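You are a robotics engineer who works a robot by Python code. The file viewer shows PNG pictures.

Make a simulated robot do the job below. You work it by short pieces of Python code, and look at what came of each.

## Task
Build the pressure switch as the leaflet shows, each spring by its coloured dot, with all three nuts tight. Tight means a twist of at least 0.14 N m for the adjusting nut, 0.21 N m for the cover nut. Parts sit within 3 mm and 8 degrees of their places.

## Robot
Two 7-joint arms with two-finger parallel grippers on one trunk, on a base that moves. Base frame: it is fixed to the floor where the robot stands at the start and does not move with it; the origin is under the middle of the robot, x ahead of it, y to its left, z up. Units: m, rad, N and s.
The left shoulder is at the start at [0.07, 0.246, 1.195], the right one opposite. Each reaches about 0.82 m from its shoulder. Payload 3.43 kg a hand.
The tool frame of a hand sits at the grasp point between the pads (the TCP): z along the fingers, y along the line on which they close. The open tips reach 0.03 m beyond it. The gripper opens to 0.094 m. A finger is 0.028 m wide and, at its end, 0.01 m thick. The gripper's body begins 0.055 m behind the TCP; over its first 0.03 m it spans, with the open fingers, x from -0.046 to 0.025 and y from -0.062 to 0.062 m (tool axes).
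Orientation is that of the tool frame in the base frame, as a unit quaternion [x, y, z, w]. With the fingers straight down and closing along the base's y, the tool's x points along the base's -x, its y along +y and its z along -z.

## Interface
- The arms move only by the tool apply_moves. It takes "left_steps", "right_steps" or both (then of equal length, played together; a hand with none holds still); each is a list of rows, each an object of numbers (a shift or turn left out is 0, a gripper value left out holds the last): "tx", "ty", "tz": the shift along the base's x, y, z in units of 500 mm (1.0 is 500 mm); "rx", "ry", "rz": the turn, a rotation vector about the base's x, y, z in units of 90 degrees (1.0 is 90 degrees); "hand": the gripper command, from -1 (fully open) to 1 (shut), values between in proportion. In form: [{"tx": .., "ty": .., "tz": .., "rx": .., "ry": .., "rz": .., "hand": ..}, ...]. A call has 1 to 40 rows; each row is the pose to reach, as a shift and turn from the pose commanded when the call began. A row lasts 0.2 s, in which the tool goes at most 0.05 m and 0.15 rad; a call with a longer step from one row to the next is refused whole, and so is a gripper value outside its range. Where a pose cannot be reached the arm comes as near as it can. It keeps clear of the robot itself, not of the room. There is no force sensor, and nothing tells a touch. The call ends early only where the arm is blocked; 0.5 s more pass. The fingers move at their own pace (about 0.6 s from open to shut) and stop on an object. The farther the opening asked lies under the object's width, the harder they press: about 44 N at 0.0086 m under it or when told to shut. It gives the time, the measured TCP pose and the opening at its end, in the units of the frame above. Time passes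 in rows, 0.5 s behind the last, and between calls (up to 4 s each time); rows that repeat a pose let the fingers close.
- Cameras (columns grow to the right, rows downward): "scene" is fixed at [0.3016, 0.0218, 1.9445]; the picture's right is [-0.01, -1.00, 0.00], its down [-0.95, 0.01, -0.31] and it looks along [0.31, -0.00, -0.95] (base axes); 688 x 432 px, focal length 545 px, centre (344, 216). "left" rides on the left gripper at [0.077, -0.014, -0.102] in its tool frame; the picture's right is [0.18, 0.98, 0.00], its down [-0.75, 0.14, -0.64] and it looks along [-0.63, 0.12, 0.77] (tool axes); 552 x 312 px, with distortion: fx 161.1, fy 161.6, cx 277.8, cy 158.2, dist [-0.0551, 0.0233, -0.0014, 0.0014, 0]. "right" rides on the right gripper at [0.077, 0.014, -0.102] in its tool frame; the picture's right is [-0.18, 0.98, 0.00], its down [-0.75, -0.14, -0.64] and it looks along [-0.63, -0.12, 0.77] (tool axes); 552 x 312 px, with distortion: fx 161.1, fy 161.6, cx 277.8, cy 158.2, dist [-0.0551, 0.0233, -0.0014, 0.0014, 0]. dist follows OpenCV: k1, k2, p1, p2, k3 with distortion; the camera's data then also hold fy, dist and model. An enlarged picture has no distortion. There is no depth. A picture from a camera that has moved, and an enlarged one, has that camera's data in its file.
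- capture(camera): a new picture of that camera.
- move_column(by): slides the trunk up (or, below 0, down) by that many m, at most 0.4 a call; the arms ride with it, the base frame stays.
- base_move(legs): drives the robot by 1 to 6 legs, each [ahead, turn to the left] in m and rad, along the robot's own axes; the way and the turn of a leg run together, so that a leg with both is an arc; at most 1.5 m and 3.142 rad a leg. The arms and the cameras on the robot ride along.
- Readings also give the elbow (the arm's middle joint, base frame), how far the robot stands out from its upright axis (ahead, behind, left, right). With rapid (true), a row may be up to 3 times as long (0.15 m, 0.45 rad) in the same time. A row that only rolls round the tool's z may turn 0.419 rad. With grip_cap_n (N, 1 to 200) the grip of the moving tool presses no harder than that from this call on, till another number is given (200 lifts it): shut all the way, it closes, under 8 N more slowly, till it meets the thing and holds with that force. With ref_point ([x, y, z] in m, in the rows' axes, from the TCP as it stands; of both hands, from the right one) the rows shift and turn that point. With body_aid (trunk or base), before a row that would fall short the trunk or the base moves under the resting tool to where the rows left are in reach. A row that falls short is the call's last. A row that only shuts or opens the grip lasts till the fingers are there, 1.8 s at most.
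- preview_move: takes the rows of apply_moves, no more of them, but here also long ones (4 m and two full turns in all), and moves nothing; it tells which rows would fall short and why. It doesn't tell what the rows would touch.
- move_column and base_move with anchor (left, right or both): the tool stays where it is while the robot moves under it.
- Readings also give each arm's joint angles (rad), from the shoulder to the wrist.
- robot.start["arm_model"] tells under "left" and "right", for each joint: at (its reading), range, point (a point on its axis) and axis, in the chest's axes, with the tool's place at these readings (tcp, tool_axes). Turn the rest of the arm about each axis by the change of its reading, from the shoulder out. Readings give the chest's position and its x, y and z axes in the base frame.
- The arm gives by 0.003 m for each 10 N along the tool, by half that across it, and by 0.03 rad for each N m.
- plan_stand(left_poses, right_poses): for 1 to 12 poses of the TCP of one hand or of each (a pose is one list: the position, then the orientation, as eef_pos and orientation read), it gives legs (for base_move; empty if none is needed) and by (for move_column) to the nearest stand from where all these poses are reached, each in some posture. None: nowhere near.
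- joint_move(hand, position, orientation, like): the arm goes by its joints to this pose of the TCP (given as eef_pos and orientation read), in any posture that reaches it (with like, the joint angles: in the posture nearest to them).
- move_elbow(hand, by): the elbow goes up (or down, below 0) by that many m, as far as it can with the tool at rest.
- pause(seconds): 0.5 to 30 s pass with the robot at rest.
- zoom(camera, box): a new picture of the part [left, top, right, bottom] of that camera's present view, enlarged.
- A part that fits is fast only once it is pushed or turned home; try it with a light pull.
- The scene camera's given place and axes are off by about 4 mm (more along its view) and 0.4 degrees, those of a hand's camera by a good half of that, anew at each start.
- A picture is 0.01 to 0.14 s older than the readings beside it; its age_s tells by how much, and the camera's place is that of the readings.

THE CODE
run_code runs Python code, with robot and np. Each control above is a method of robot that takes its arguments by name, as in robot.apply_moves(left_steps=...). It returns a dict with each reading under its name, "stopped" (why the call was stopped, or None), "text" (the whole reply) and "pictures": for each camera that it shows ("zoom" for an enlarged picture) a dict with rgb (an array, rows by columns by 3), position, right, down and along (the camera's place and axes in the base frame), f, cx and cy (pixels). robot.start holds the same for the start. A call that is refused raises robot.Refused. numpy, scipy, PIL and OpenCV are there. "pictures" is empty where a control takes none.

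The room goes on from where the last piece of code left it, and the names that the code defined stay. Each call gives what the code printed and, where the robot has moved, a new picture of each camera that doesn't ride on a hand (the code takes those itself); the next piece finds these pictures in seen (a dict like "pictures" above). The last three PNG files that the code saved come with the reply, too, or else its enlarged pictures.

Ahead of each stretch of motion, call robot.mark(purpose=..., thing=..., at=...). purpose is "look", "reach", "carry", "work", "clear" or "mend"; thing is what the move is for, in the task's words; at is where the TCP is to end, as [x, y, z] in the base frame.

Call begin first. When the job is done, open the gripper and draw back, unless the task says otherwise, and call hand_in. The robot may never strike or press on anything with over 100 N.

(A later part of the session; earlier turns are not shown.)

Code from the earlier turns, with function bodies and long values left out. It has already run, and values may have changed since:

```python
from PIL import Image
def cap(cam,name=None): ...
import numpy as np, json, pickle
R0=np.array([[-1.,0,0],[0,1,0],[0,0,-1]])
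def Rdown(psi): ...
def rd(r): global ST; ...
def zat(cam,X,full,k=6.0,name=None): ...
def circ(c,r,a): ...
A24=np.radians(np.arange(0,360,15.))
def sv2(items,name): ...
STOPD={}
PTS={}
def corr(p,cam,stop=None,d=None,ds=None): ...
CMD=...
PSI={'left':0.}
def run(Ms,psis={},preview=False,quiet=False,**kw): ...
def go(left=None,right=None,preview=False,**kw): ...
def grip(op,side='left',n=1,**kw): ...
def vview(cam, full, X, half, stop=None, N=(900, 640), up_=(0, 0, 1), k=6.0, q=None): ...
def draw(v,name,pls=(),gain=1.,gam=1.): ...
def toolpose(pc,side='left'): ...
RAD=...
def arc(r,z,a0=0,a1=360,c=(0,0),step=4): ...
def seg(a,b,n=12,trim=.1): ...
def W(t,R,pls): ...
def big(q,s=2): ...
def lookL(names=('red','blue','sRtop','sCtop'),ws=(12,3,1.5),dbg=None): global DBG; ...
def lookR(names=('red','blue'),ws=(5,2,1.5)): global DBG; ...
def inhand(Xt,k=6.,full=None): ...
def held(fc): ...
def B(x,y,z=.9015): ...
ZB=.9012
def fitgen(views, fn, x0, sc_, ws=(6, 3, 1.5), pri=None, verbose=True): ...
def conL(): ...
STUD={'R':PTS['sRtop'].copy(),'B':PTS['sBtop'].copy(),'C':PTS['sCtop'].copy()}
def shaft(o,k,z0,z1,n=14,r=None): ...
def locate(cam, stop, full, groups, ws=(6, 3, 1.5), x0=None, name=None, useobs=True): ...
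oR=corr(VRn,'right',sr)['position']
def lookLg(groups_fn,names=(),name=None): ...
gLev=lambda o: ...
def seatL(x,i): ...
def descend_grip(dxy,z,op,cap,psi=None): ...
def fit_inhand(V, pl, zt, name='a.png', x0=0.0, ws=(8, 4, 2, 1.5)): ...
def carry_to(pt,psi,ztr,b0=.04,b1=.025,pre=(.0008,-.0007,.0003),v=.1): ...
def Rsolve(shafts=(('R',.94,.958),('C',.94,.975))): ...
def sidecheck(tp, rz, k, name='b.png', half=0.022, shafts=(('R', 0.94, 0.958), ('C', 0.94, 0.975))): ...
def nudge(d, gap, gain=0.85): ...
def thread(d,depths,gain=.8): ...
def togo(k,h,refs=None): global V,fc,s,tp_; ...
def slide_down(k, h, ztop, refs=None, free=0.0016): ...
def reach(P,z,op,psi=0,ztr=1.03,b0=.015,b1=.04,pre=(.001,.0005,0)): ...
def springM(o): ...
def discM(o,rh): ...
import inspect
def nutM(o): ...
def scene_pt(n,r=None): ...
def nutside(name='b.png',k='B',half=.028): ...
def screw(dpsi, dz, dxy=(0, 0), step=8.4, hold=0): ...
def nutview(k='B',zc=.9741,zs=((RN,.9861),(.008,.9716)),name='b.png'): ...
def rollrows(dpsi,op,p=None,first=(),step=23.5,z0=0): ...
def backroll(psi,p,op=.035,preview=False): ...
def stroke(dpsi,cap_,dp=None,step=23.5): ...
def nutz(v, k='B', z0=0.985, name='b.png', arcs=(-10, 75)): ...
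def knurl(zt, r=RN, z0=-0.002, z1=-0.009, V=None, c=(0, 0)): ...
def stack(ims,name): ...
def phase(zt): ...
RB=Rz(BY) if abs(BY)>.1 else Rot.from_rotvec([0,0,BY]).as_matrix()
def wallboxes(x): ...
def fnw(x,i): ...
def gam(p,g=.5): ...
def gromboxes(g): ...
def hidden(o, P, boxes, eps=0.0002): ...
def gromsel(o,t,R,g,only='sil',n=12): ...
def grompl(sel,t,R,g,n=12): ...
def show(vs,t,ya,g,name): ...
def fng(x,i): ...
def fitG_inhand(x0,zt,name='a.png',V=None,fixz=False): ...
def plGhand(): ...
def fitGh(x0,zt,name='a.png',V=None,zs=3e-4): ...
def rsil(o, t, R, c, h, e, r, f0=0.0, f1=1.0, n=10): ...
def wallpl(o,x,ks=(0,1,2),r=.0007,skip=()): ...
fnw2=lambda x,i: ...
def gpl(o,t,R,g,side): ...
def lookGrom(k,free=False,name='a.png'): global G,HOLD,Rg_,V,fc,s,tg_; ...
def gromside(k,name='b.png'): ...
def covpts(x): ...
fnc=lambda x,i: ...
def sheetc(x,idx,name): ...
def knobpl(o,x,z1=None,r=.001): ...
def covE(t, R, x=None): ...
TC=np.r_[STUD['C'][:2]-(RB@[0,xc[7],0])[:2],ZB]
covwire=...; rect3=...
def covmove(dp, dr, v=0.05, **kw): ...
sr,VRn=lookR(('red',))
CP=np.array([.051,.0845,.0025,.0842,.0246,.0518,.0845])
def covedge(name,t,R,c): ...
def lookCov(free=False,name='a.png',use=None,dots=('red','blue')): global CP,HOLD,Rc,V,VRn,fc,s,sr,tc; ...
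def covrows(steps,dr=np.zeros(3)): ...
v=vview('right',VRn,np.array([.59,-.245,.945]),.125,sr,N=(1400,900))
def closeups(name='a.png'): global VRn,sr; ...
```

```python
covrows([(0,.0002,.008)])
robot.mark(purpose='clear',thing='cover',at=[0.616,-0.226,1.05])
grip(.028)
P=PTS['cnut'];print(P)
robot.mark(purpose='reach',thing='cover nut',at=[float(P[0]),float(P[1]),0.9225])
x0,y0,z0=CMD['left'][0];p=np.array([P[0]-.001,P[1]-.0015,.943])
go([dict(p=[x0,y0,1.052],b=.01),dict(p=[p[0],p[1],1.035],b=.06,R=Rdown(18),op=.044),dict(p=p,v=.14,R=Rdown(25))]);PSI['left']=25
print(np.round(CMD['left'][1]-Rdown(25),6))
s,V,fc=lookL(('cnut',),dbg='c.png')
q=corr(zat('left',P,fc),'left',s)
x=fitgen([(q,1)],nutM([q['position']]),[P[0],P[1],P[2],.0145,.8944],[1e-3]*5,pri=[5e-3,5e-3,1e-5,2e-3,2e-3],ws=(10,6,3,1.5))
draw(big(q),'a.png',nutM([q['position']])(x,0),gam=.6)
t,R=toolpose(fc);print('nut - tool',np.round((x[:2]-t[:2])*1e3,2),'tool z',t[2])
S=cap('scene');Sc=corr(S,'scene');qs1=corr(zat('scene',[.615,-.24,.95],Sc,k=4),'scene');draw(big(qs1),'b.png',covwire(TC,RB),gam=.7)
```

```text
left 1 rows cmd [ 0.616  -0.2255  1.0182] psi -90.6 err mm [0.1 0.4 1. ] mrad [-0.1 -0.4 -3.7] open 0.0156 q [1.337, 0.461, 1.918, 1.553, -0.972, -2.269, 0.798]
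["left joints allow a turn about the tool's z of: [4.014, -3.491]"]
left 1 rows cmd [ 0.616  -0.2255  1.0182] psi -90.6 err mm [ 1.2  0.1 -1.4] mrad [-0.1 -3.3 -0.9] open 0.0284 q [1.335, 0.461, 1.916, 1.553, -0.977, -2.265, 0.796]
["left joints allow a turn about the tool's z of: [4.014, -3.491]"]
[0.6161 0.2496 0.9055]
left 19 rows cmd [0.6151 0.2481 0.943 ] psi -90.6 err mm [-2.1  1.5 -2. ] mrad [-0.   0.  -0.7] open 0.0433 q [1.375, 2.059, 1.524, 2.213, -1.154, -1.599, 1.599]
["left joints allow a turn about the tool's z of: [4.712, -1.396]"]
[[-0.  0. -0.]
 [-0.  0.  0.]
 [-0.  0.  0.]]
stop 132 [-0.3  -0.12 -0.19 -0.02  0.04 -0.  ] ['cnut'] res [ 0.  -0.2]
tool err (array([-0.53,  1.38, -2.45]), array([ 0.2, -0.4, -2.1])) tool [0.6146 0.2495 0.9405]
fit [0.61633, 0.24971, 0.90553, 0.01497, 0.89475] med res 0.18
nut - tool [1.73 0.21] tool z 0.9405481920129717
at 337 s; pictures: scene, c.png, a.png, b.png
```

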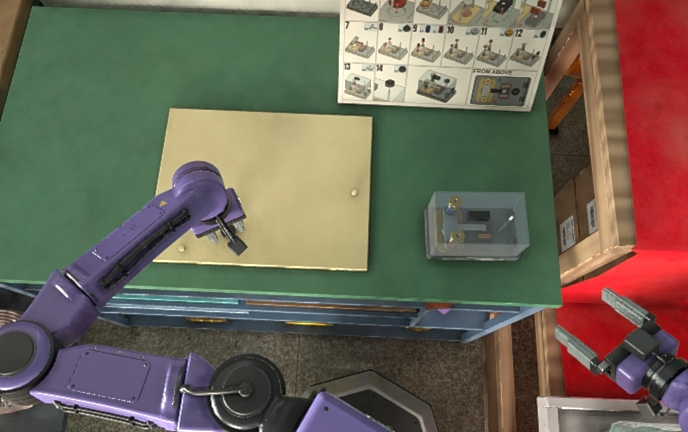

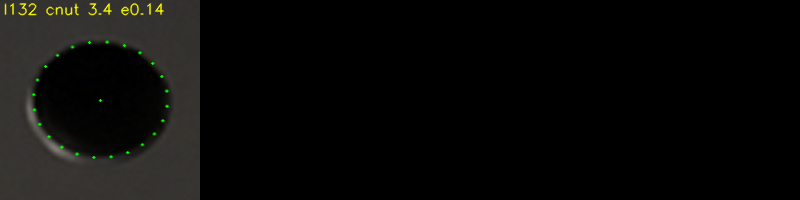

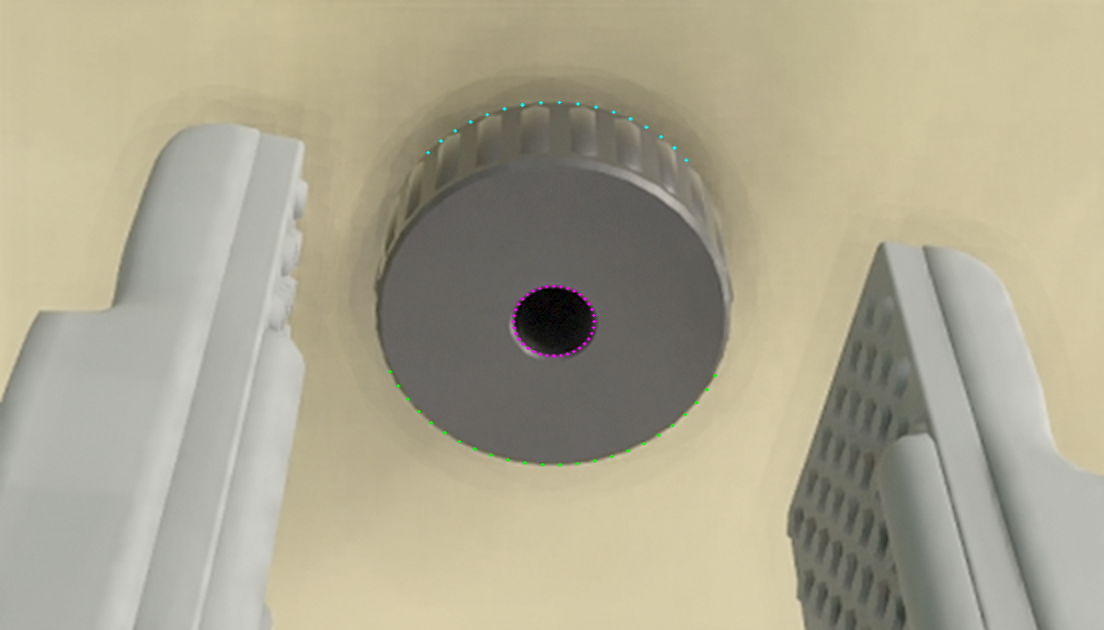

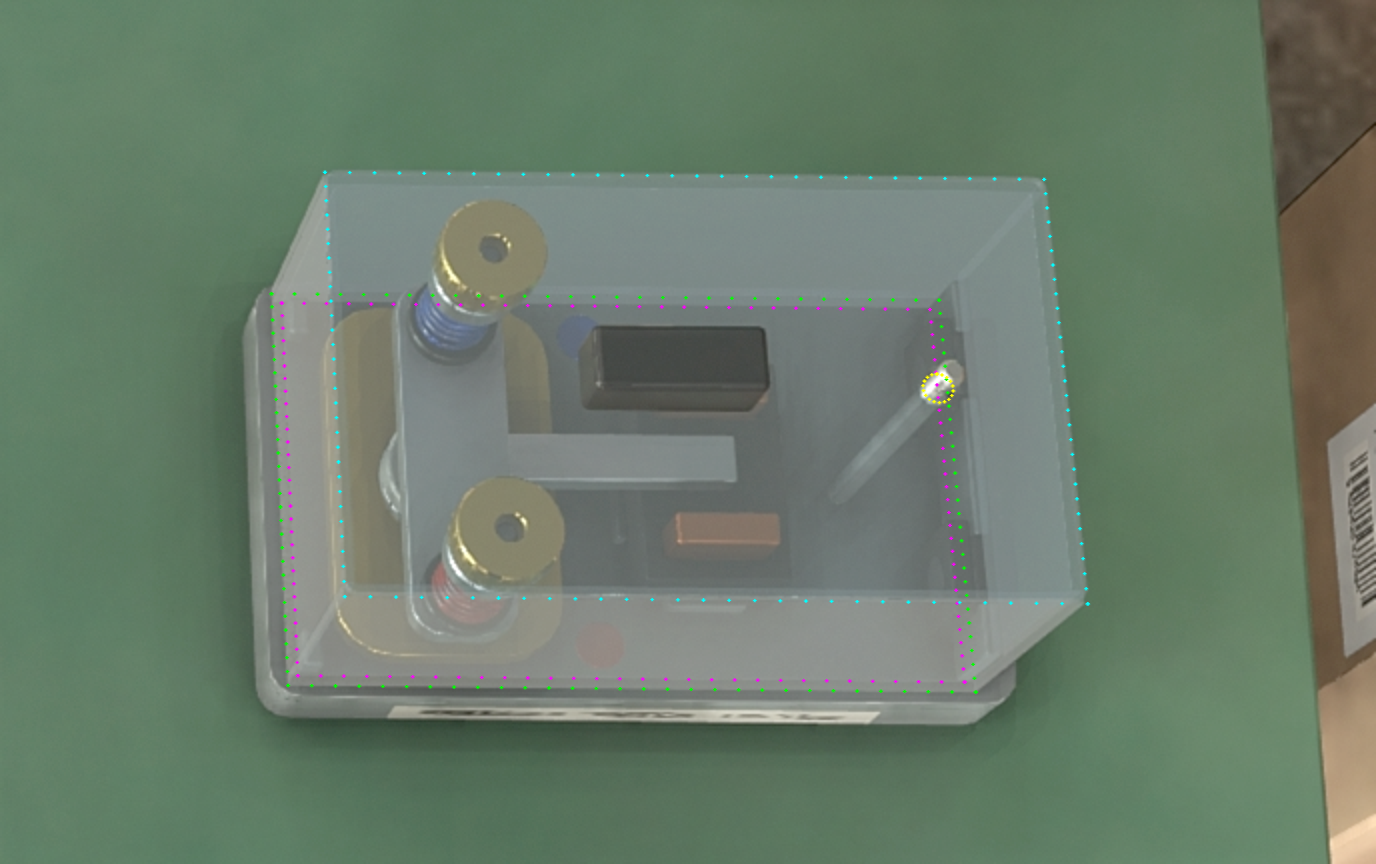

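```python
RCN=.015;HCN=.015
descend_grip((.0008,.0007),.9232,.039,25)
plC=[arc(RCN,-.0006,125,235,step=6)*[-1,1,1],arc(.0034,-.0003,0,360,step=10),arc(RCN-.0002,-.0108,140,220,step=6)]
s,V,fc=lookL(('cnut',));zt=toolpose(fc)[0][2]-P[2];print(zt)
th,Rh=fit_inhand(V,plC,zt);HOLD=(th,Rh)
off=Rdown(25)@HOLD[0];tgt=STUD['C']+[0,0,HCN+.004]-off;print(tgt)
robot.mark(purpose='carry',thing='cover nut',at=[float(tgt[0]),float(tgt[1]),1.023])
carry_to(tgt,25,1.055,b0=.08,b1=.015,pre=(.001,.0003,0))
V=cap('left');th,Rh=fit_inhand(V,plC,HOLD[0][2]);HOLD=(th,Rh)
PTS['nutRtop']=np.r_[STUD['R'][:2],.9820];PTS['nutBtop']=np.r_[STUD['B'][:2],.9820];RAD['nutRtop']=RAD['nutBtop']=.0034
s,V,fc=lookL(('blue','red'),dbg='c.png');tp_,_=held(fc);d=STUD['C']+[0,0,HCN]-tp_;print('to go',np.round(d*1e3,2))
def RsolveC():
    sr,VRn=lookR(('red',));locate('right',sr,VRn,[shaft(oR,'C',.9875,.9915,r=.0028),shaft(oR,'C',.95,.975)],x0=STOPD[('right',3)]);return sr,VRn
def cside(name='b.png'):
    sr,VRn=RsolveC();v=vview('right',VRn,tp_-[0,0,.014],.03,sr)
    draw(v,name,[np.vstack([circ(tp_+[0,0,z],r_,np.radians(np.arange(0,360,8.))) for r_,z in((RCN,0),(RCN,-.0108),(.01,-HCN))]),circ(STUD['C'],.0019,A24),np.vstack(shaft(v['position'],'C',.97,.994))],gam=.55);return v
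v=cside()
```

```text
left 2 rows cmd [0.6159 0.2488 0.9232] psi 25 err mm [-0.1  0.2 -3.1] mrad [-0.   0.  -0.7] open 0.0394 q [1.37, 2.035, 1.468, 2.192, -1.215, -1.532, 1.58]
["left joints allow a turn about the tool's z of: [4.712, -1.396]"]
left 1 rows cmd [0.6159 0.2488 0.9232] psi 25 err mm [-0.1  0.3 -2.6] mrad [-0.   0.  -0.7] open 0.0285 q [1.37, 2.035, 1.47, 2.192, -1.213, -1.534, 1.58]
["left joints allow a turn about the tool's z of: [4.712, -1.396]"]
stop 133 [-0.89 -0.17 -0.46 -0.01  0.04 -0.  ] ['cnut'] res [ 0.1 -0.3]
tool err (array([-1.02,  0.04, -0.74]), array([-0.2,  1.3, -1.4])) tool [0.6149 0.2489 0.9225]
0.0169330325491569
in hand [-1.77  0.24 16.93]
[ 0.6141 -0.2912  1.0333]
left 17 rows cmd [ 0.6131 -0.2915  1.0333] psi 25 err mm [-0.7  0.9  0.8] mrad [-2.4  1.5 -0.7] open 0.0284 q [1.548, 0.262, 1.693, 1.279, -0.93, -2.061, 2.674]
["left joints allow a turn about the tool's z of: [6.109, -1.222]"]
in hand [-1.85  0.29 16.93]
rejected blue 5.93 0.61
stop 134 [-0.04 -0.96 -0.31 -0.41 -0.02  0.1 ] ['red'] res [-0.3 -0.4]
tool err (array([-1.21,  0.43,  1.15]), array([-2.9,  1.7, -1.7])) tool [ 0.6119 -0.2911  1.0345]
to go [ 2.19 -0.17 -5.15]
R stop [ 0.58 -0.32  0.38  0.53 -0.61 -1.64] [0.1 0.3]
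locate right [ 0.44 -0.39  0.57  0.2  -0.47 -1.62] med px 0.37
at 342 s; pictures: scene, a.png, c.png, b.png
```

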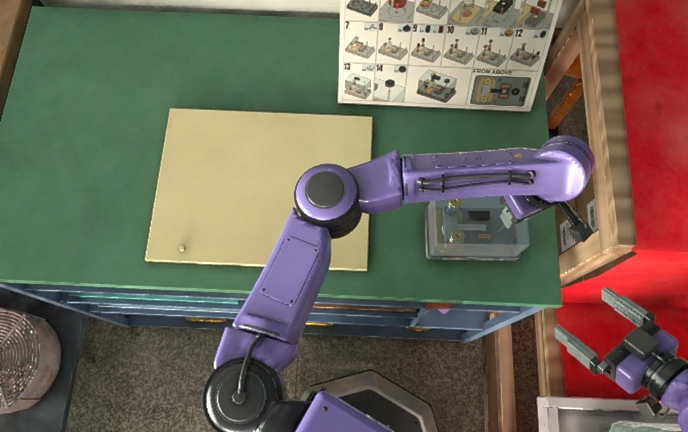

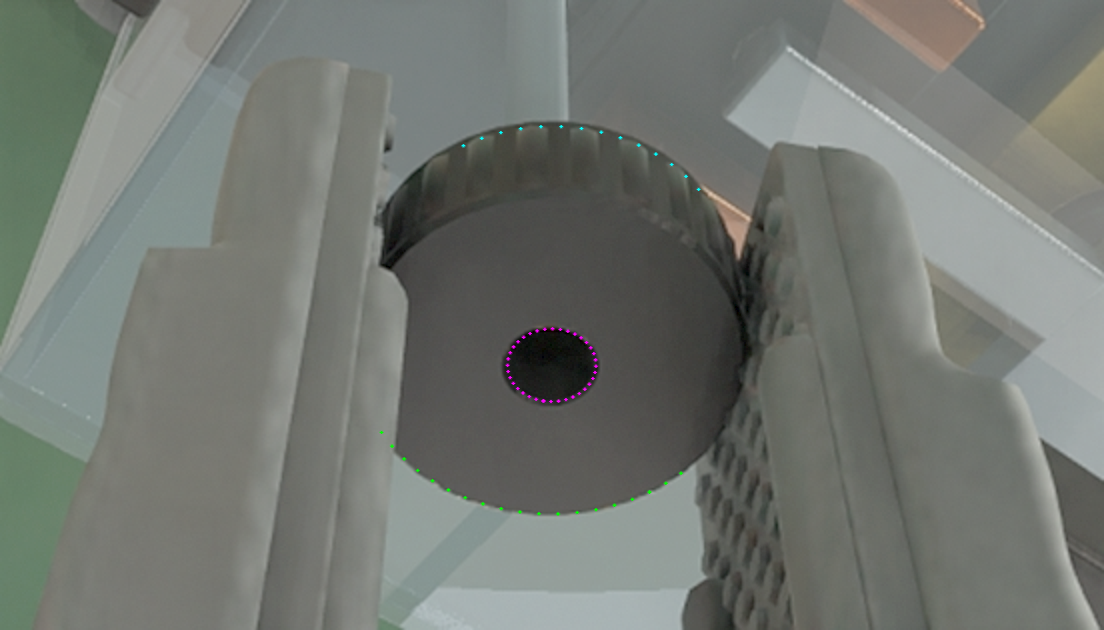

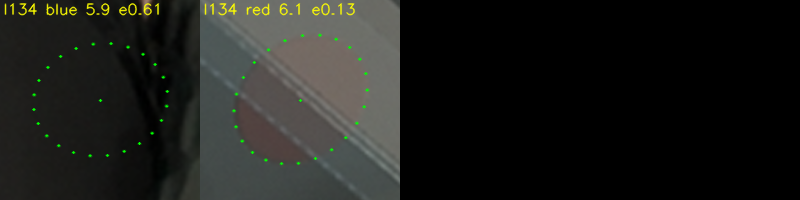

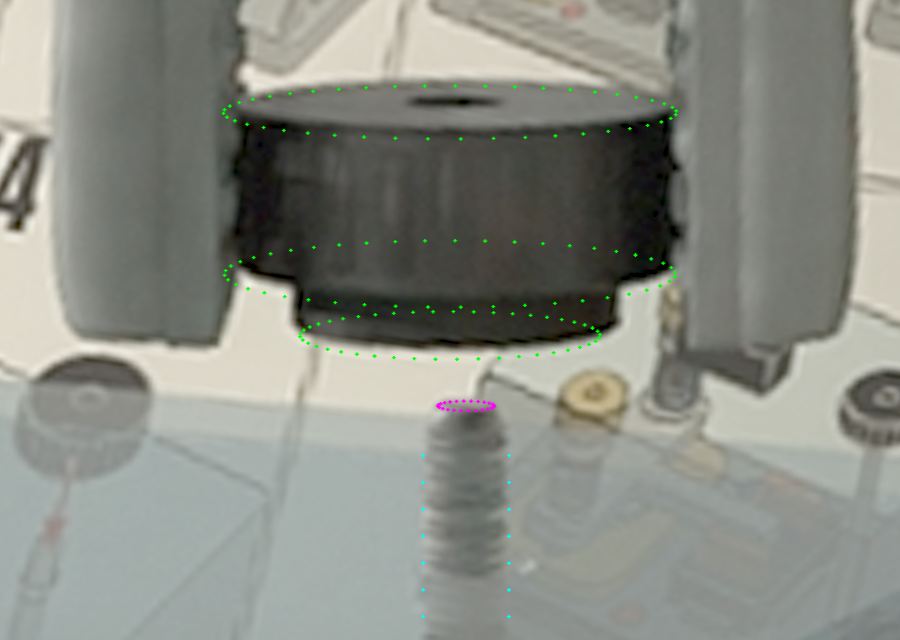

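```python
def lookC(name='a.png',dbg=None):
    global s,V,fc,tp_,HOLD
    s,V,fc=lookL(('red','nutRtop','nutBtop'),dbg=dbg)
    sr,VRn=RsolveC();t0,_=held(fc);ql=corr(zat('left',t0,fc),'left',s);qr=vview('right',VRn,t0-[0,0,.014],.03,sr);vs=[(ql,1),(qr,2.5)]
    def fn(x,i):
        c=t0+x[:3];o=vs[i][0]['position'];a0=np.degrees(np.arctan2(o[1]-c[1],o[0]-c[0]))
        if i==0: return [arc(RCN-.0002,c[2]-.0006,a0+140,a0+220,c=c,step=6),arc(.0036,c[2],0,360,c=c,step=12)]
        nn=np.array([-np.sin(np.radians(a0)),np.cos(np.radians(a0)),0])
        return [arc(RCN-.0006,c[2],a0+125,a0+235,c=c,step=6),arc(x[3]-.0003,c[2]-x[4],a0-60,a0-15,c=c,step=5),arc(x[3]-.0003,c[2]-x[4],a0+15,a0+60,c=c,step=5)]+[seg(c+sg*x[3]*nn-[0,0,.0125],c+sg*x[3]*nn-[0,0,.014],6,0) for sg in(-1,1)]
    x=fitgen(vs,fn,[0,0,0,.0106,HCN],[1e-3]*5,ws=(7,4,2,1.5));tp_=t0+x[:3];tt,Rt=toolpose(fc);HOLD=(Rt.T@(tp_-tt),HOLD[1])
    d=STUD['C']+[0,0,x[4]]-tp_;print('hold',np.round(HOLD[0]*1e3,2),'nut top',tp_,'to go',np.round(d*1e3,2))
    draw(big(ql),name,fn(x,0),gam=.5);i1=np.array(Image.open(name))[:,250:850];draw(qr,name,fn(x,1)+[circ(STUD['C'],.0019,A24)],gam=.5);i2=np.array(Image.open(name))[:,150:750];sv2([dict(rgb=i1),dict(rgb=i2)],name)
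    return d
d=lookC(dbg='c.png')
Sc=corr(cap('scene'),'scene');qs1=corr(zat('scene',tp_,Sc,k=8),'scene');draw(big(qs1),'b.png',[circ(tp_,RCN,A24),circ(tp_-[0,0,.0108],RCN,A24)],gam=.6)
```

```text
drop nutBtop 7.5
stop 135 [ 0.   -0.89 -0.57 -0.36  0.01  0.04] ['red', 'nutRtop'] res [ 0.  -0.2 -0.3 -0.2]
tool err (array([-1.16,  0.5 ,  0.89]), array([-2.8,  1.7, -1.8])) tool [ 0.612  -0.291   1.0342]
R stop [ 0.61 -0.39  0.33  0.45 -0.6  -1.71] [0.  0.3]
locate right [ 0.57 -0.31  0.41  0.09 -0.67 -1.62] med px 0.48
fit [-0.00032, -0.0005, 0.00077, 0.01093, 0.01491] med res 0.31
hold [-1.35 -0.03 16.16] nut top [ 0.6132 -0.2905  1.018 ] to go [ 2.46  0.27 -5.75]
at 342 s; pictures: c.png, a.png, b.png
```

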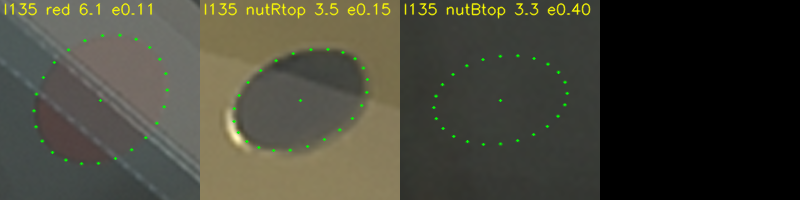

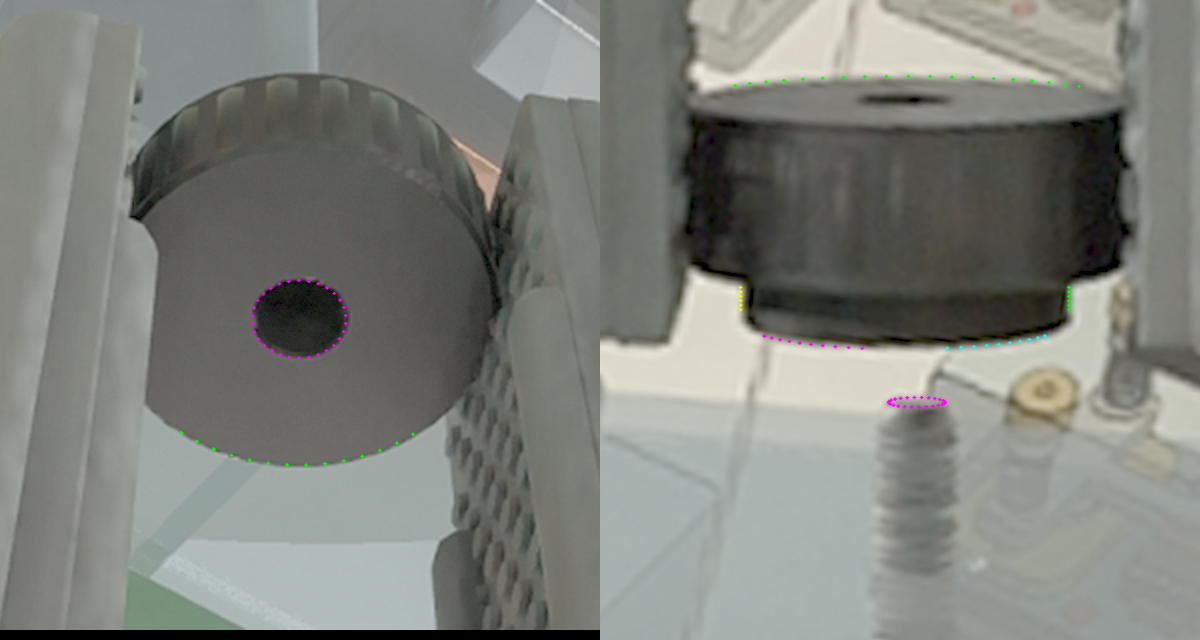

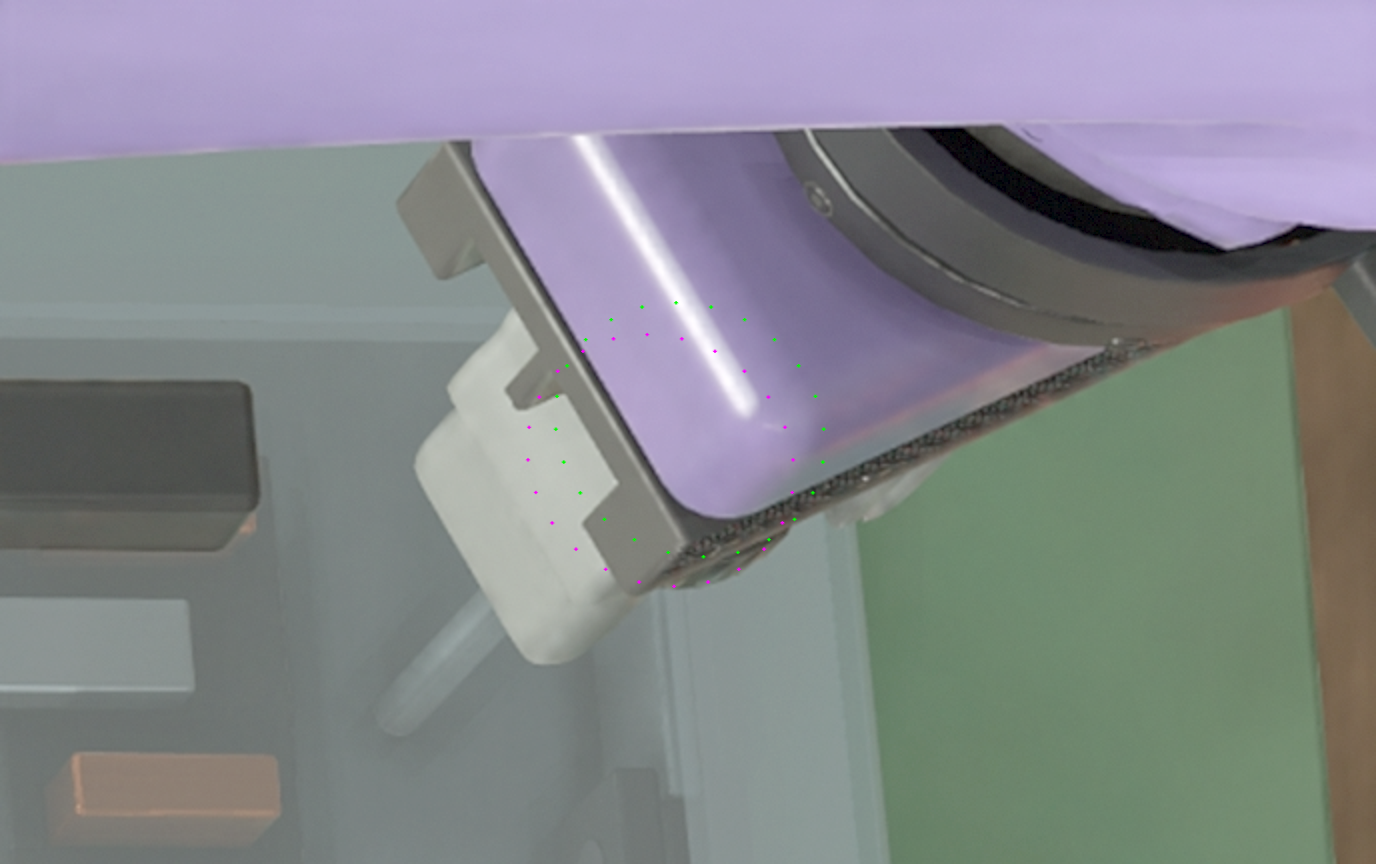

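```python
src=inspect.getsource(lookC).replace("('red','nutRtop','nutBtop')","('red','nutRtop')");
exec(src)
x0,y0,z0=CMD['left'][0];go([dict(p=[x0+.0015,y0+.0005,z0+d[2]+.0012],v=.02)])
d=lookC()
```

```text
left 2 rows cmd [ 0.6146 -0.291   1.0288] psi 25 err mm [-0.1  1.7 -1.4] mrad [-0.   0.  -0.7] open 0.0284 q [1.538, 0.265, 1.703, 1.279, -0.937, -2.07, 2.672]
["left joints allow a turn about the tool's z of: [6.109, -1.222]"]
stop 136 [-0.34  0.13 -0.45  0.15  0.27 -0.04] ['red', 'nutRtop'] res [ 1.1  0.2 -0.6 -0.4]
tool err (array([-0.57,  0.96,  0.37]), array([-1.6, -0.8, -0.9])) tool [ 0.6141 -0.2901  1.0291]
R stop [ 0.22 -0.61 -0.66 -0.3   0.33 -1.62] [-0.1 -0.2]
locate right [ 0.08 -0.79 -0.58 -0.23  0.38 -1.69] med px 0.46
fit [-0.00021, -0.00019, 0.00039, 0.01089, 0.01498] med res 0.39
hold [-1.08 -0.11 15.77] nut top [ 0.6151 -0.2897  1.0134] to go [ 0.53 -0.53 -1.01]
at 343 s; pictures: scene, a.png
```

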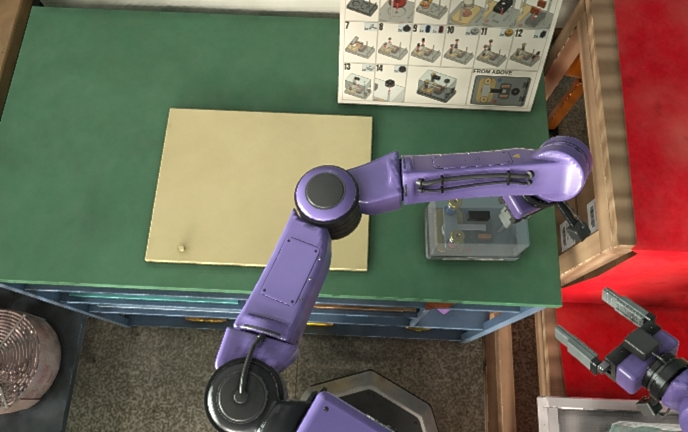

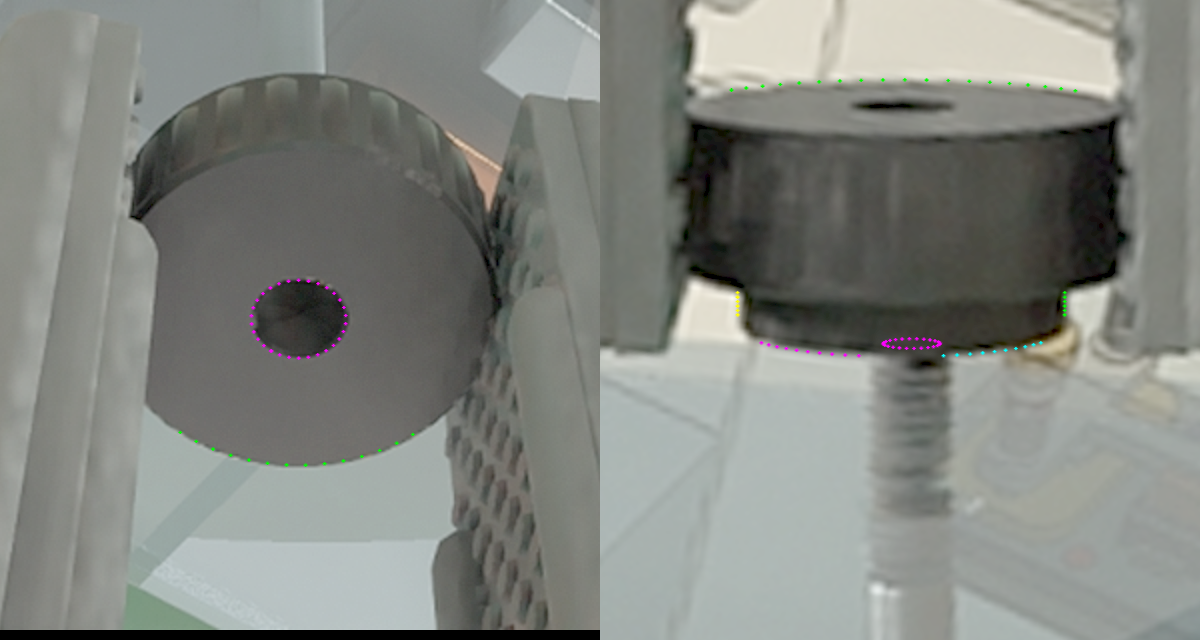

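```python
thread(d,(-.0003,.002,.005,.008),gain=.7)
d=lookC()
```

```text
left 4 rows cmd [ 0.615  -0.2914  1.0198] psi 25 err mm [-1.7  1.3  1.2] mrad [-0.4  2.  -0.7] open 0.0284 q [1.525, 0.258, 1.695, 1.262, -0.955, -2.051, 2.651]
["left joints allow a turn about the tool's z of: [5.934, -1.222]"]
stop 137 [ 1.04  0.62  0.03  0.41 -0.03 -0.38] ['red', 'nutRtop'] res [ 0.8  0.6 -0.6 -0.1]
tool err (array([-0.34,  0.76,  1.7 ]), array([ 0.1,  2.4, -2.8])) tool [ 0.6147 -0.2906  1.0215]
R stop [-0.13 -0.14 -0.64  0.04  0.56 -1.1 ] [ 0.3 -0.2]
locate right [-0.26 -0.19 -0.59 -0.03  0.46 -1.18] med px 0.32
fit [0.00015, 0.0002, -0.00041, 0.01097, 0.01504] med res 0.21
hold [-1.3   0.   16.18] nut top [ 0.6158 -0.2901  1.0053] to go [-0.17 -0.18  7.15]
at 344 s; pictures: scene, a.png
```

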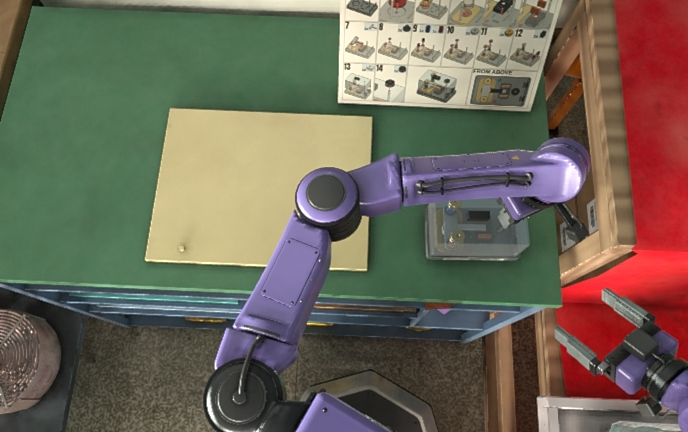

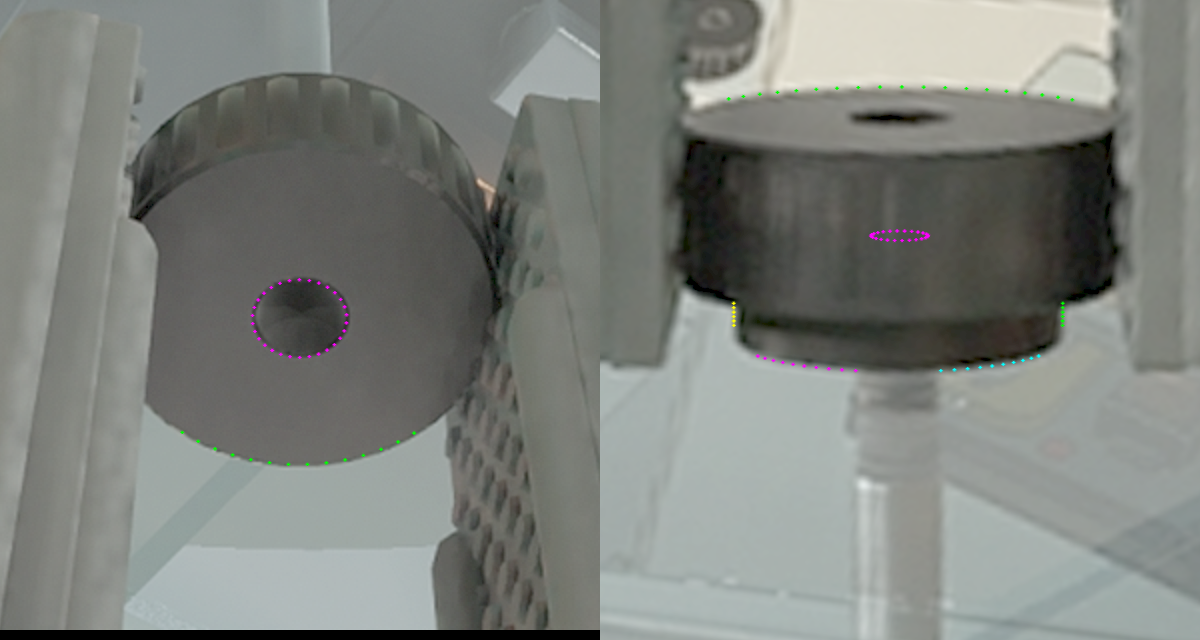

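```python
zt0=tp_[2]
x0,y0,z0=CMD['left'][0];run({'left':np.array([[x0,y0,z0-.0015,0,0,0,0]])})
d=lookC();print('sank mm',(zt0-tp_[2])*1e3)
def cnutz(z0,name='b.png',arcs=(-20,45)):
    sr,VRn=RsolveC();v=vview('right',VRn,np.r_[STUD['C'][:2],.993],.03,sr);o=v['position'];c=STUD['C'][:2];a0=np.degrees(np.arctan2(o[1]-c[1],o[0]-c[0]))
    fn=lambda x,i:[arc(RCN-.0004,x[0]-.0005,a0+arcs[0],a0+arcs[1],c=c,step=3)]
    x=fitgen([(v,3)],fn,[z0],[1e-3],ws=(4,2,1.5),verbose=False);draw(v,name,fn(x,0)+[circ(np.r_[c,ZB+CP[3]],.011,A24)],gam=.55);print('cover nut top %.5f'%x[0]);return x[0]
zC=cnutz(tp_[2],name='c.png')
if zt0-tp_[2]<.0007:
    robot.mark(purpose='work',thing='cover nut',at=[0.6156,-0.2903,1.019])
    screw(-325,-.0006)
    z1=cnutz(zC-.0009);print('advance',(zC-z1)*1e3);zC=z1
```

```text
left 1 rows cmd [ 0.615  -0.2914  1.0183] psi 25 err mm [-1.7  1.4  2.7] mrad [ 2.   0.4 -0.7] open 0.0284 q [1.525, 0.26, 1.695, 1.264, -0.955, -2.049, 2.651]
["left joints allow a turn about the tool's z of: [5.934, -1.222]"]
stop 138 [ 1.08  0.59  0.04  0.4  -0.01 -0.39] ['red', 'nutRtop'] res [ 0.8  0.5 -0.6 -0.1]
tool err (array([-0.39,  0.78,  3.25]), array([-0.4,  1.3, -2.9])) tool [ 0.6146 -0.2906  1.0215]
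R stop [-0.14 -0.1  -0.6   0.09  0.54 -1.06] [ 0.3 -0.2]
locate right [-0.22 -0.03 -0.58 -0.24  0.29 -1.11] med px 0.41
fit [5e-05, 0.00011, -0.0001, 0.01095, 0.01504] med res 0.22
hold [-1.39  0.08 16.28] nut top [ 0.6158 -0.29    1.0052] to go [-0.19 -0.3   7.2 ]
sank mm 0.04791773483803219
R stop [-0.16 -0.08 -0.6   0.1   0.55 -1.04] [ 0.3 -0.2]
locate right [-0.3  -0.08 -0.55 -0.17  0.33 -1.12] med px 0.40
cover nut top 1.00577
left 39 rows cmd [ 0.6156 -0.292   1.0177] psi -300 err mm [-1.1  1.4  2. ] mrad [-0.7 -2.7  2.8] open 0.0284 q [1.246, 0.168, 2.107, 1.267, -1.103, -2.443, -2.833]
["left joints allow a turn about the tool's z of: [0.349, -6.283]"]
R stop [-0.18 -0.06 -0.62  0.11  0.58 -1.01] [ 0.3 -0.2]
locate right [-0.37 -0.49 -0.49  1.02  1.25 -1.39] med px 0.57
cover nut top 1.00480
advance 0.9663667183870128
at 352 s; pictures: scene, a.png, c.png, b.png
```

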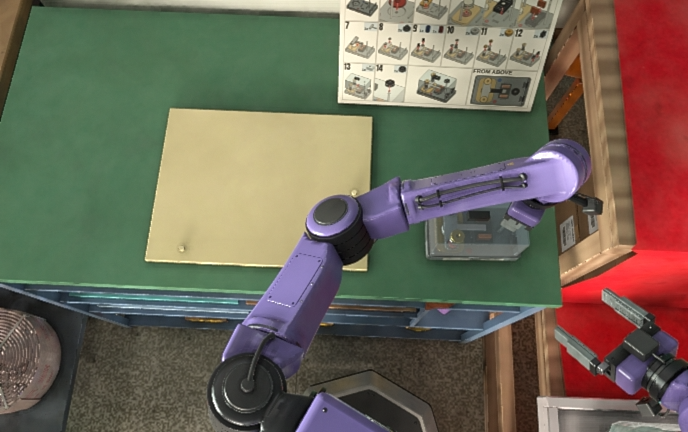

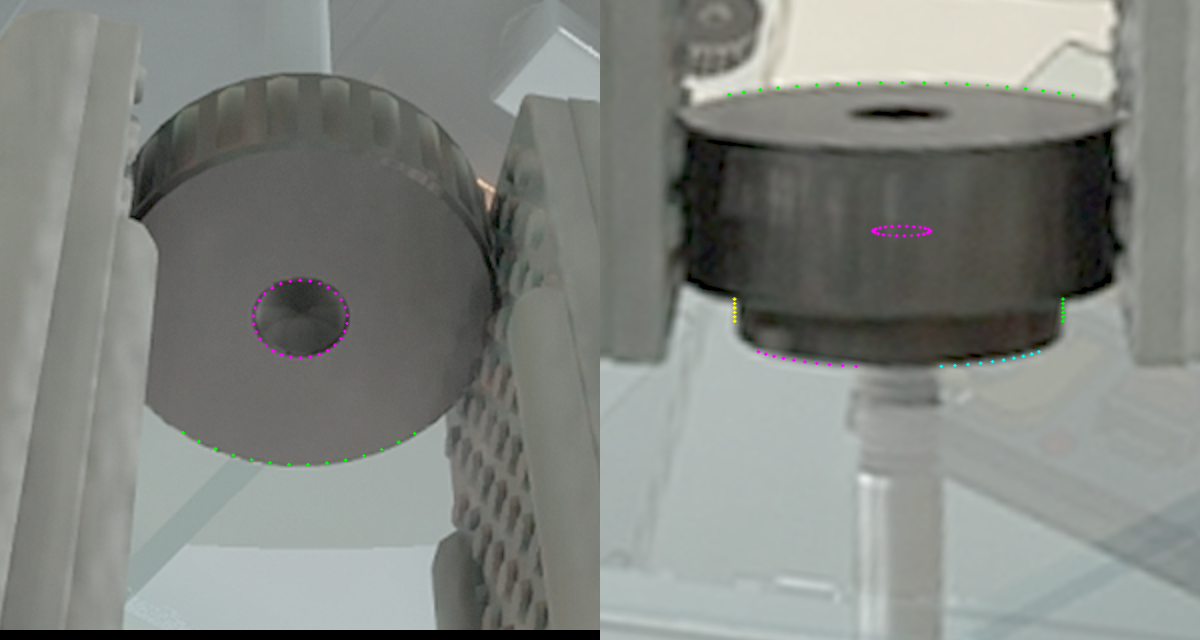

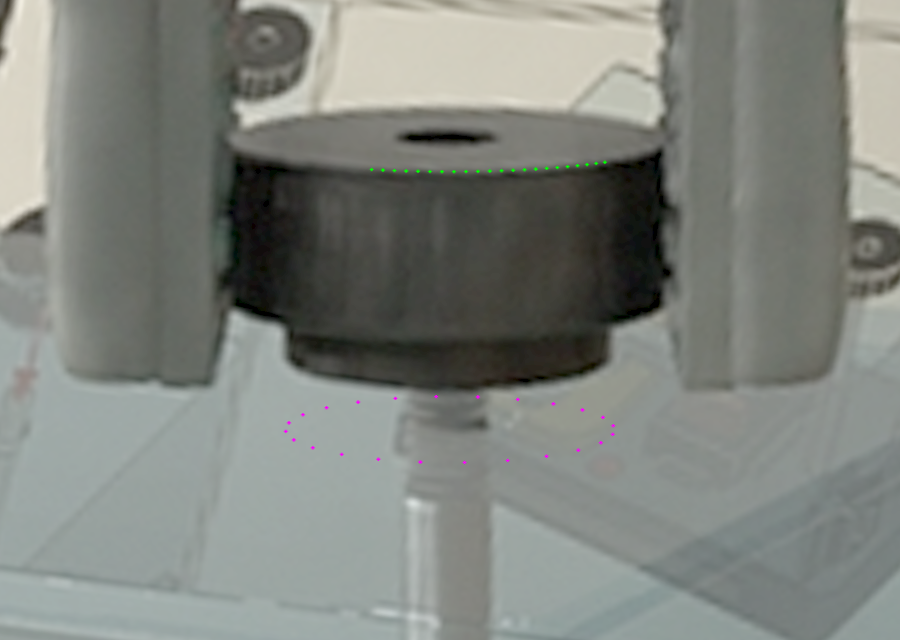

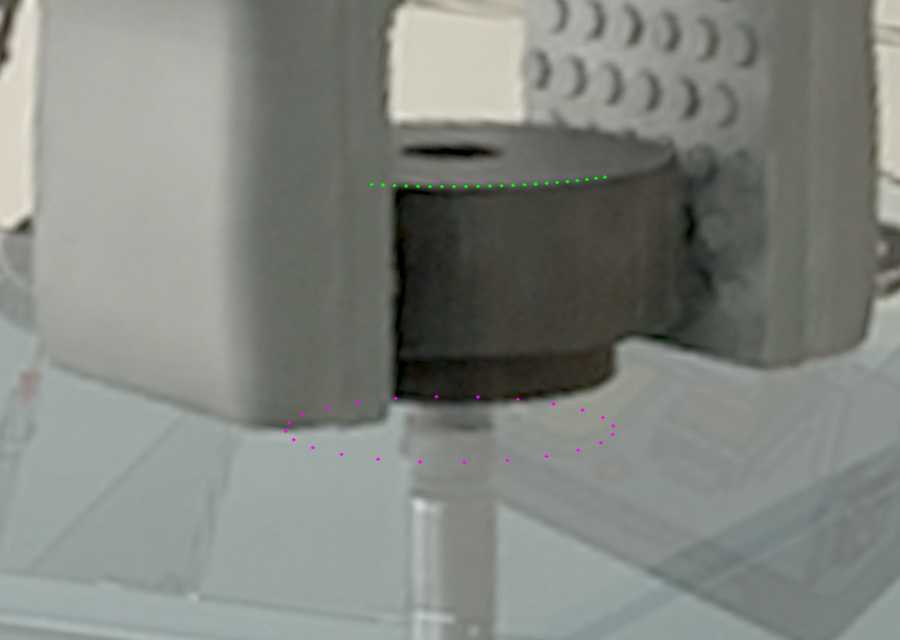

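```python
ax=CMD['left'][0]+Rdown(PSI['left'])@np.r_[HOLD[0][:2],0];ax[2]=1.0197;ax[:2]+=[-.0002,.0003];print(ax)
r=backroll(85,ax,op=.040,preview=True)
if 'every row' in r['text']:
    backroll(85,ax,op=.040)
    s,V,fc=lookL(('red','nutRtop'));dd=toolpose(fc)[0]-STUD['C'];print('tool - stud',np.round(dd*1e3,2))
    if np.linalg.norm(dd[:2])<.0025:
        stroke(-385,20)
        z1=cnutz(zC-.001,name='a.png',arcs=(-5,45));adv=zC-z1;print('advance',adv*1e3);zC=z1
        if adv>.0006:
            p=CMD['left'][0].copy()
            run({'left':rollrows(385,.040,first=[np.r_[p,0,0,0,.040]])},{'left':PSI['left']+385})
            stroke(-385,20)
            z1=cnutz(zC-.001,name='b.png',arcs=(-5,45));print('advance',(zC-z1)*1e3);zC=z1
```

```text
[ 0.616  -0.2904  1.0197]
every row is in reach
left 19 rows cmd [ 0.616  -0.2904  1.0197] psi 85 err mm [ 0.1 -0.9 -0.2] mrad [-0.1 -2.8 -4.7] open 0.0403 q [2.234, -0.093, 0.559, 1.264, -0.087, -1.26, 3.012]
["left joints allow a turn about the tool's z of: [6.283, -0.175]"]
rejected red 5.86 0.64
stop 139 [-1.8  -0.61 -0.55 -0.26  0.04  0.29] ['nutRtop'] res [ 0.4 -0.4]
tool err (array([-0.41,  0.88,  0.12]), array([ 0.8, -1.8, -3.2])) tool [ 0.6156 -0.2896  1.0198]
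tool - stud [-0.01  0.71 22.43]
left 18 rows cmd [ 0.616  -0.2904  1.0197] psi -300 err mm [-1.5  0.7 -1.3] mrad [ 2.7 -0.7 -2.7] open 0.0286 q [1.433, 0.244, 1.822, 1.267, -1.014, -2.161, -2.967]
["left joints allow a turn about the tool's z of: [0.349, -6.283]"]
R stop [-0.13 -0.12 -0.61  0.07  0.53 -1.08] [ 0.3 -0.2]
locate right [-0.34 -0.44 -0.49  0.67  0.93 -1.36] med px 0.63
cover nut top 1.00375
advance 1.050375134597159
left 18 rows cmd [ 0.616  -0.2904  1.0197] psi 85 err mm [-0.8 -1.2 -0.7] mrad [0.1 2.8 3.8] open 0.0395 q [2.265, -0.148, 0.482, 1.26, 0.026, -1.239, 2.946]
["left joints allow a turn about the tool's z of: [6.283, -0.175]"]
left 18 rows cmd [ 0.616  -0.2904  1.0197] psi -300 err mm [-1.4 -0.2 -0.3] mrad [ 4.  -6.9  1.8] open 0.0291 q [1.482, 0.253, 1.759, 1.265, -0.983, -2.112, -2.983]
["left joints allow a turn about the tool's z of: [0.349, -6.283]"]
R stop [-0.3   0.14 -0.56  0.29  0.62 -0.8 ] [ 0.5 -0.2]
locate right [-0.73 -0.47 -0.38  1.27  1.07 -1.37] med px 0.59
cover nut top 1.00280
advance 0.9520951458015237
at 371 s; pictures: scene, a.png, b.png
```

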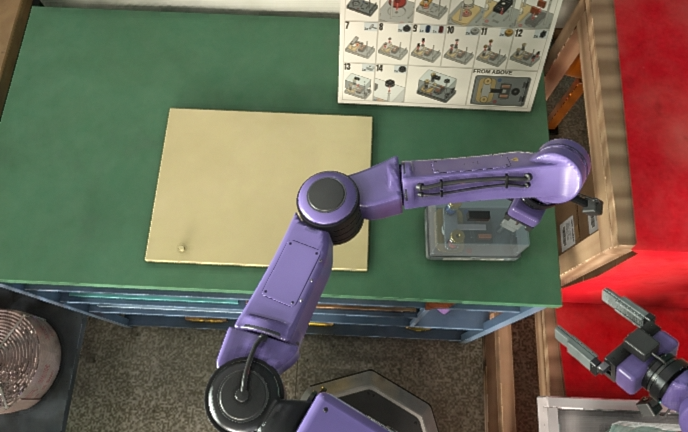

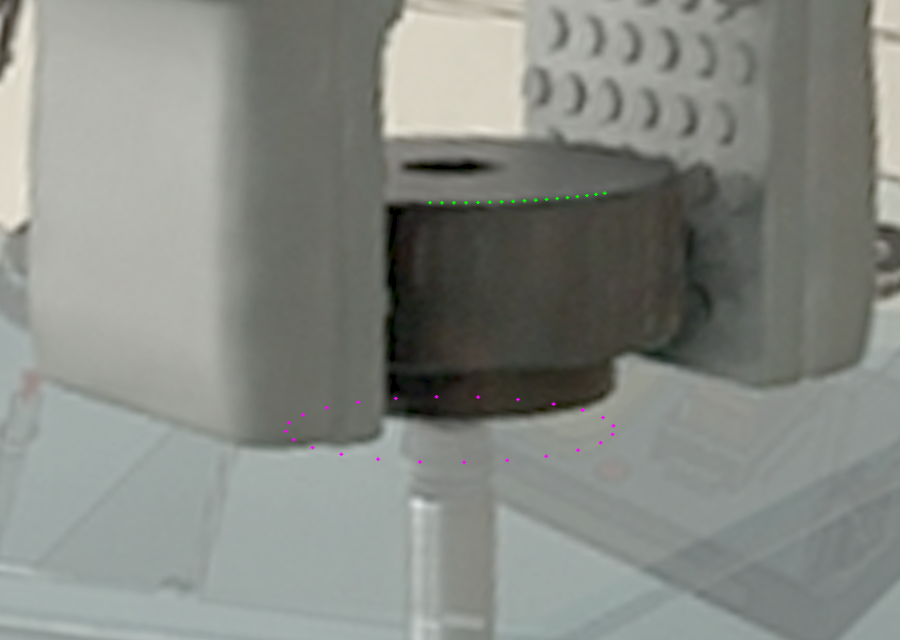

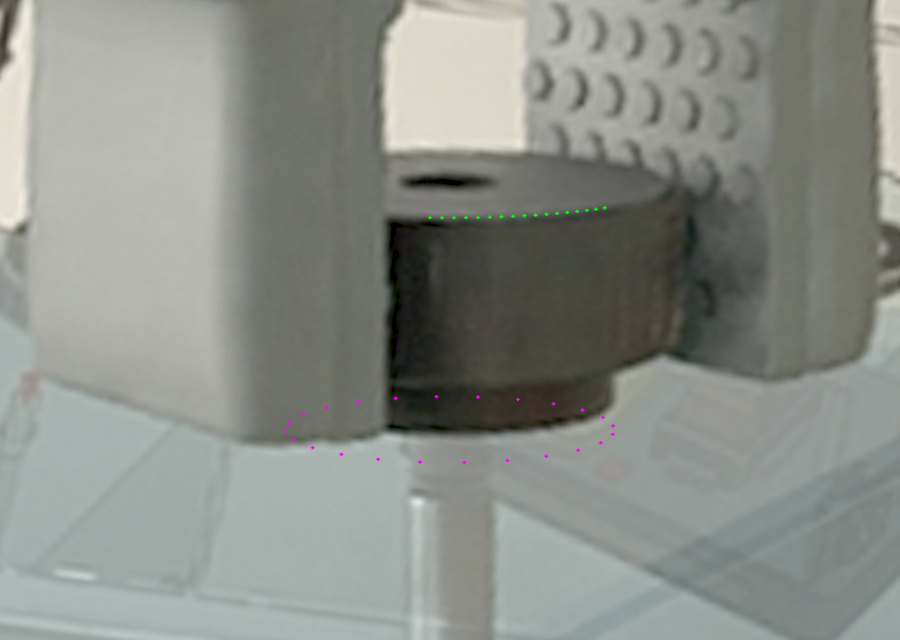

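```python
def phaseC(zt):
    V=cap('left');qh=inhand([0,0,zt+.005],full=V)
    x=fitgen([(qh,1)],lambda x,i:W(np.array([x[0],x[1],zt]),R0.T,plC),[0,0],[1e-3]*2,ws=(14,8,4,2,1.5),verbose=False)
    return knurl(zt,r=RCN,c=x,V=V)[0]
p=CMD['left'][0].copy()
run({'left':rollrows(385,.040,first=[np.r_[p,0,0,0,.040]])},{'left':PSI['left']+385})
stroke(-362,35)
z1=cnutz(zC-.001,name='b.png',arcs=(10,50));print('advance',(zC-z1)*1e3);zC=z1
zt=ST['left_eef_pos'][2]+.0005-(zC-.0005);K=[phaseC(zt)]
run({'left':rollrows(-6,0.,p,step=3)},{'left':PSI['left']-6},grip_cap_n=200)
K.append(phaseC(zt));stack(K,'a.png')
```

```text
left 18 rows cmd [ 0.616  -0.2904  1.0197] psi 85 err mm [ 0.2 -0.3 -1. ] mrad [-0.  -0.   3.8] open 0.04 q [2.262, -0.143, 0.485, 1.265, 0.012, -1.23, 2.948]
["left joints allow a turn about the tool's z of: [6.283, -0.175]"]
left 17 rows cmd [ 0.616  -0.2904  1.0197] psi -277 err mm [-1.3 -0.5 -2. ] mrad [ 1.3 -1.5  6.2] open 0.0286 q [1.506, 0.262, 1.709, 1.269, -0.976, -2.054, -2.608]
["left joints allow a turn about the tool's z of: [0.698, -6.283]"]
R stop [-0.2   0.11 -0.41  0.35  0.45 -0.89] [ 0.4 -0.1]
locate right [-0.45 -0.11 -0.3   0.39  0.41 -1.13] med px 0.27
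cover nut top 1.00197
advance 0.8349811834864607
left 2 rows cmd [ 0.616  -0.2904  1.0197] psi -283 err mm [-1.3 -0.6 -2. ] mrad [-1.2  1.6 11.5] open 0.0287 q [1.499, 0.262, 1.721, 1.269, -0.977, -2.063, -2.707]
["left joints allow a turn about the tool's z of: [0.698, -6.283]"]
at 381 s; pictures: scene, b.png, a.png
```

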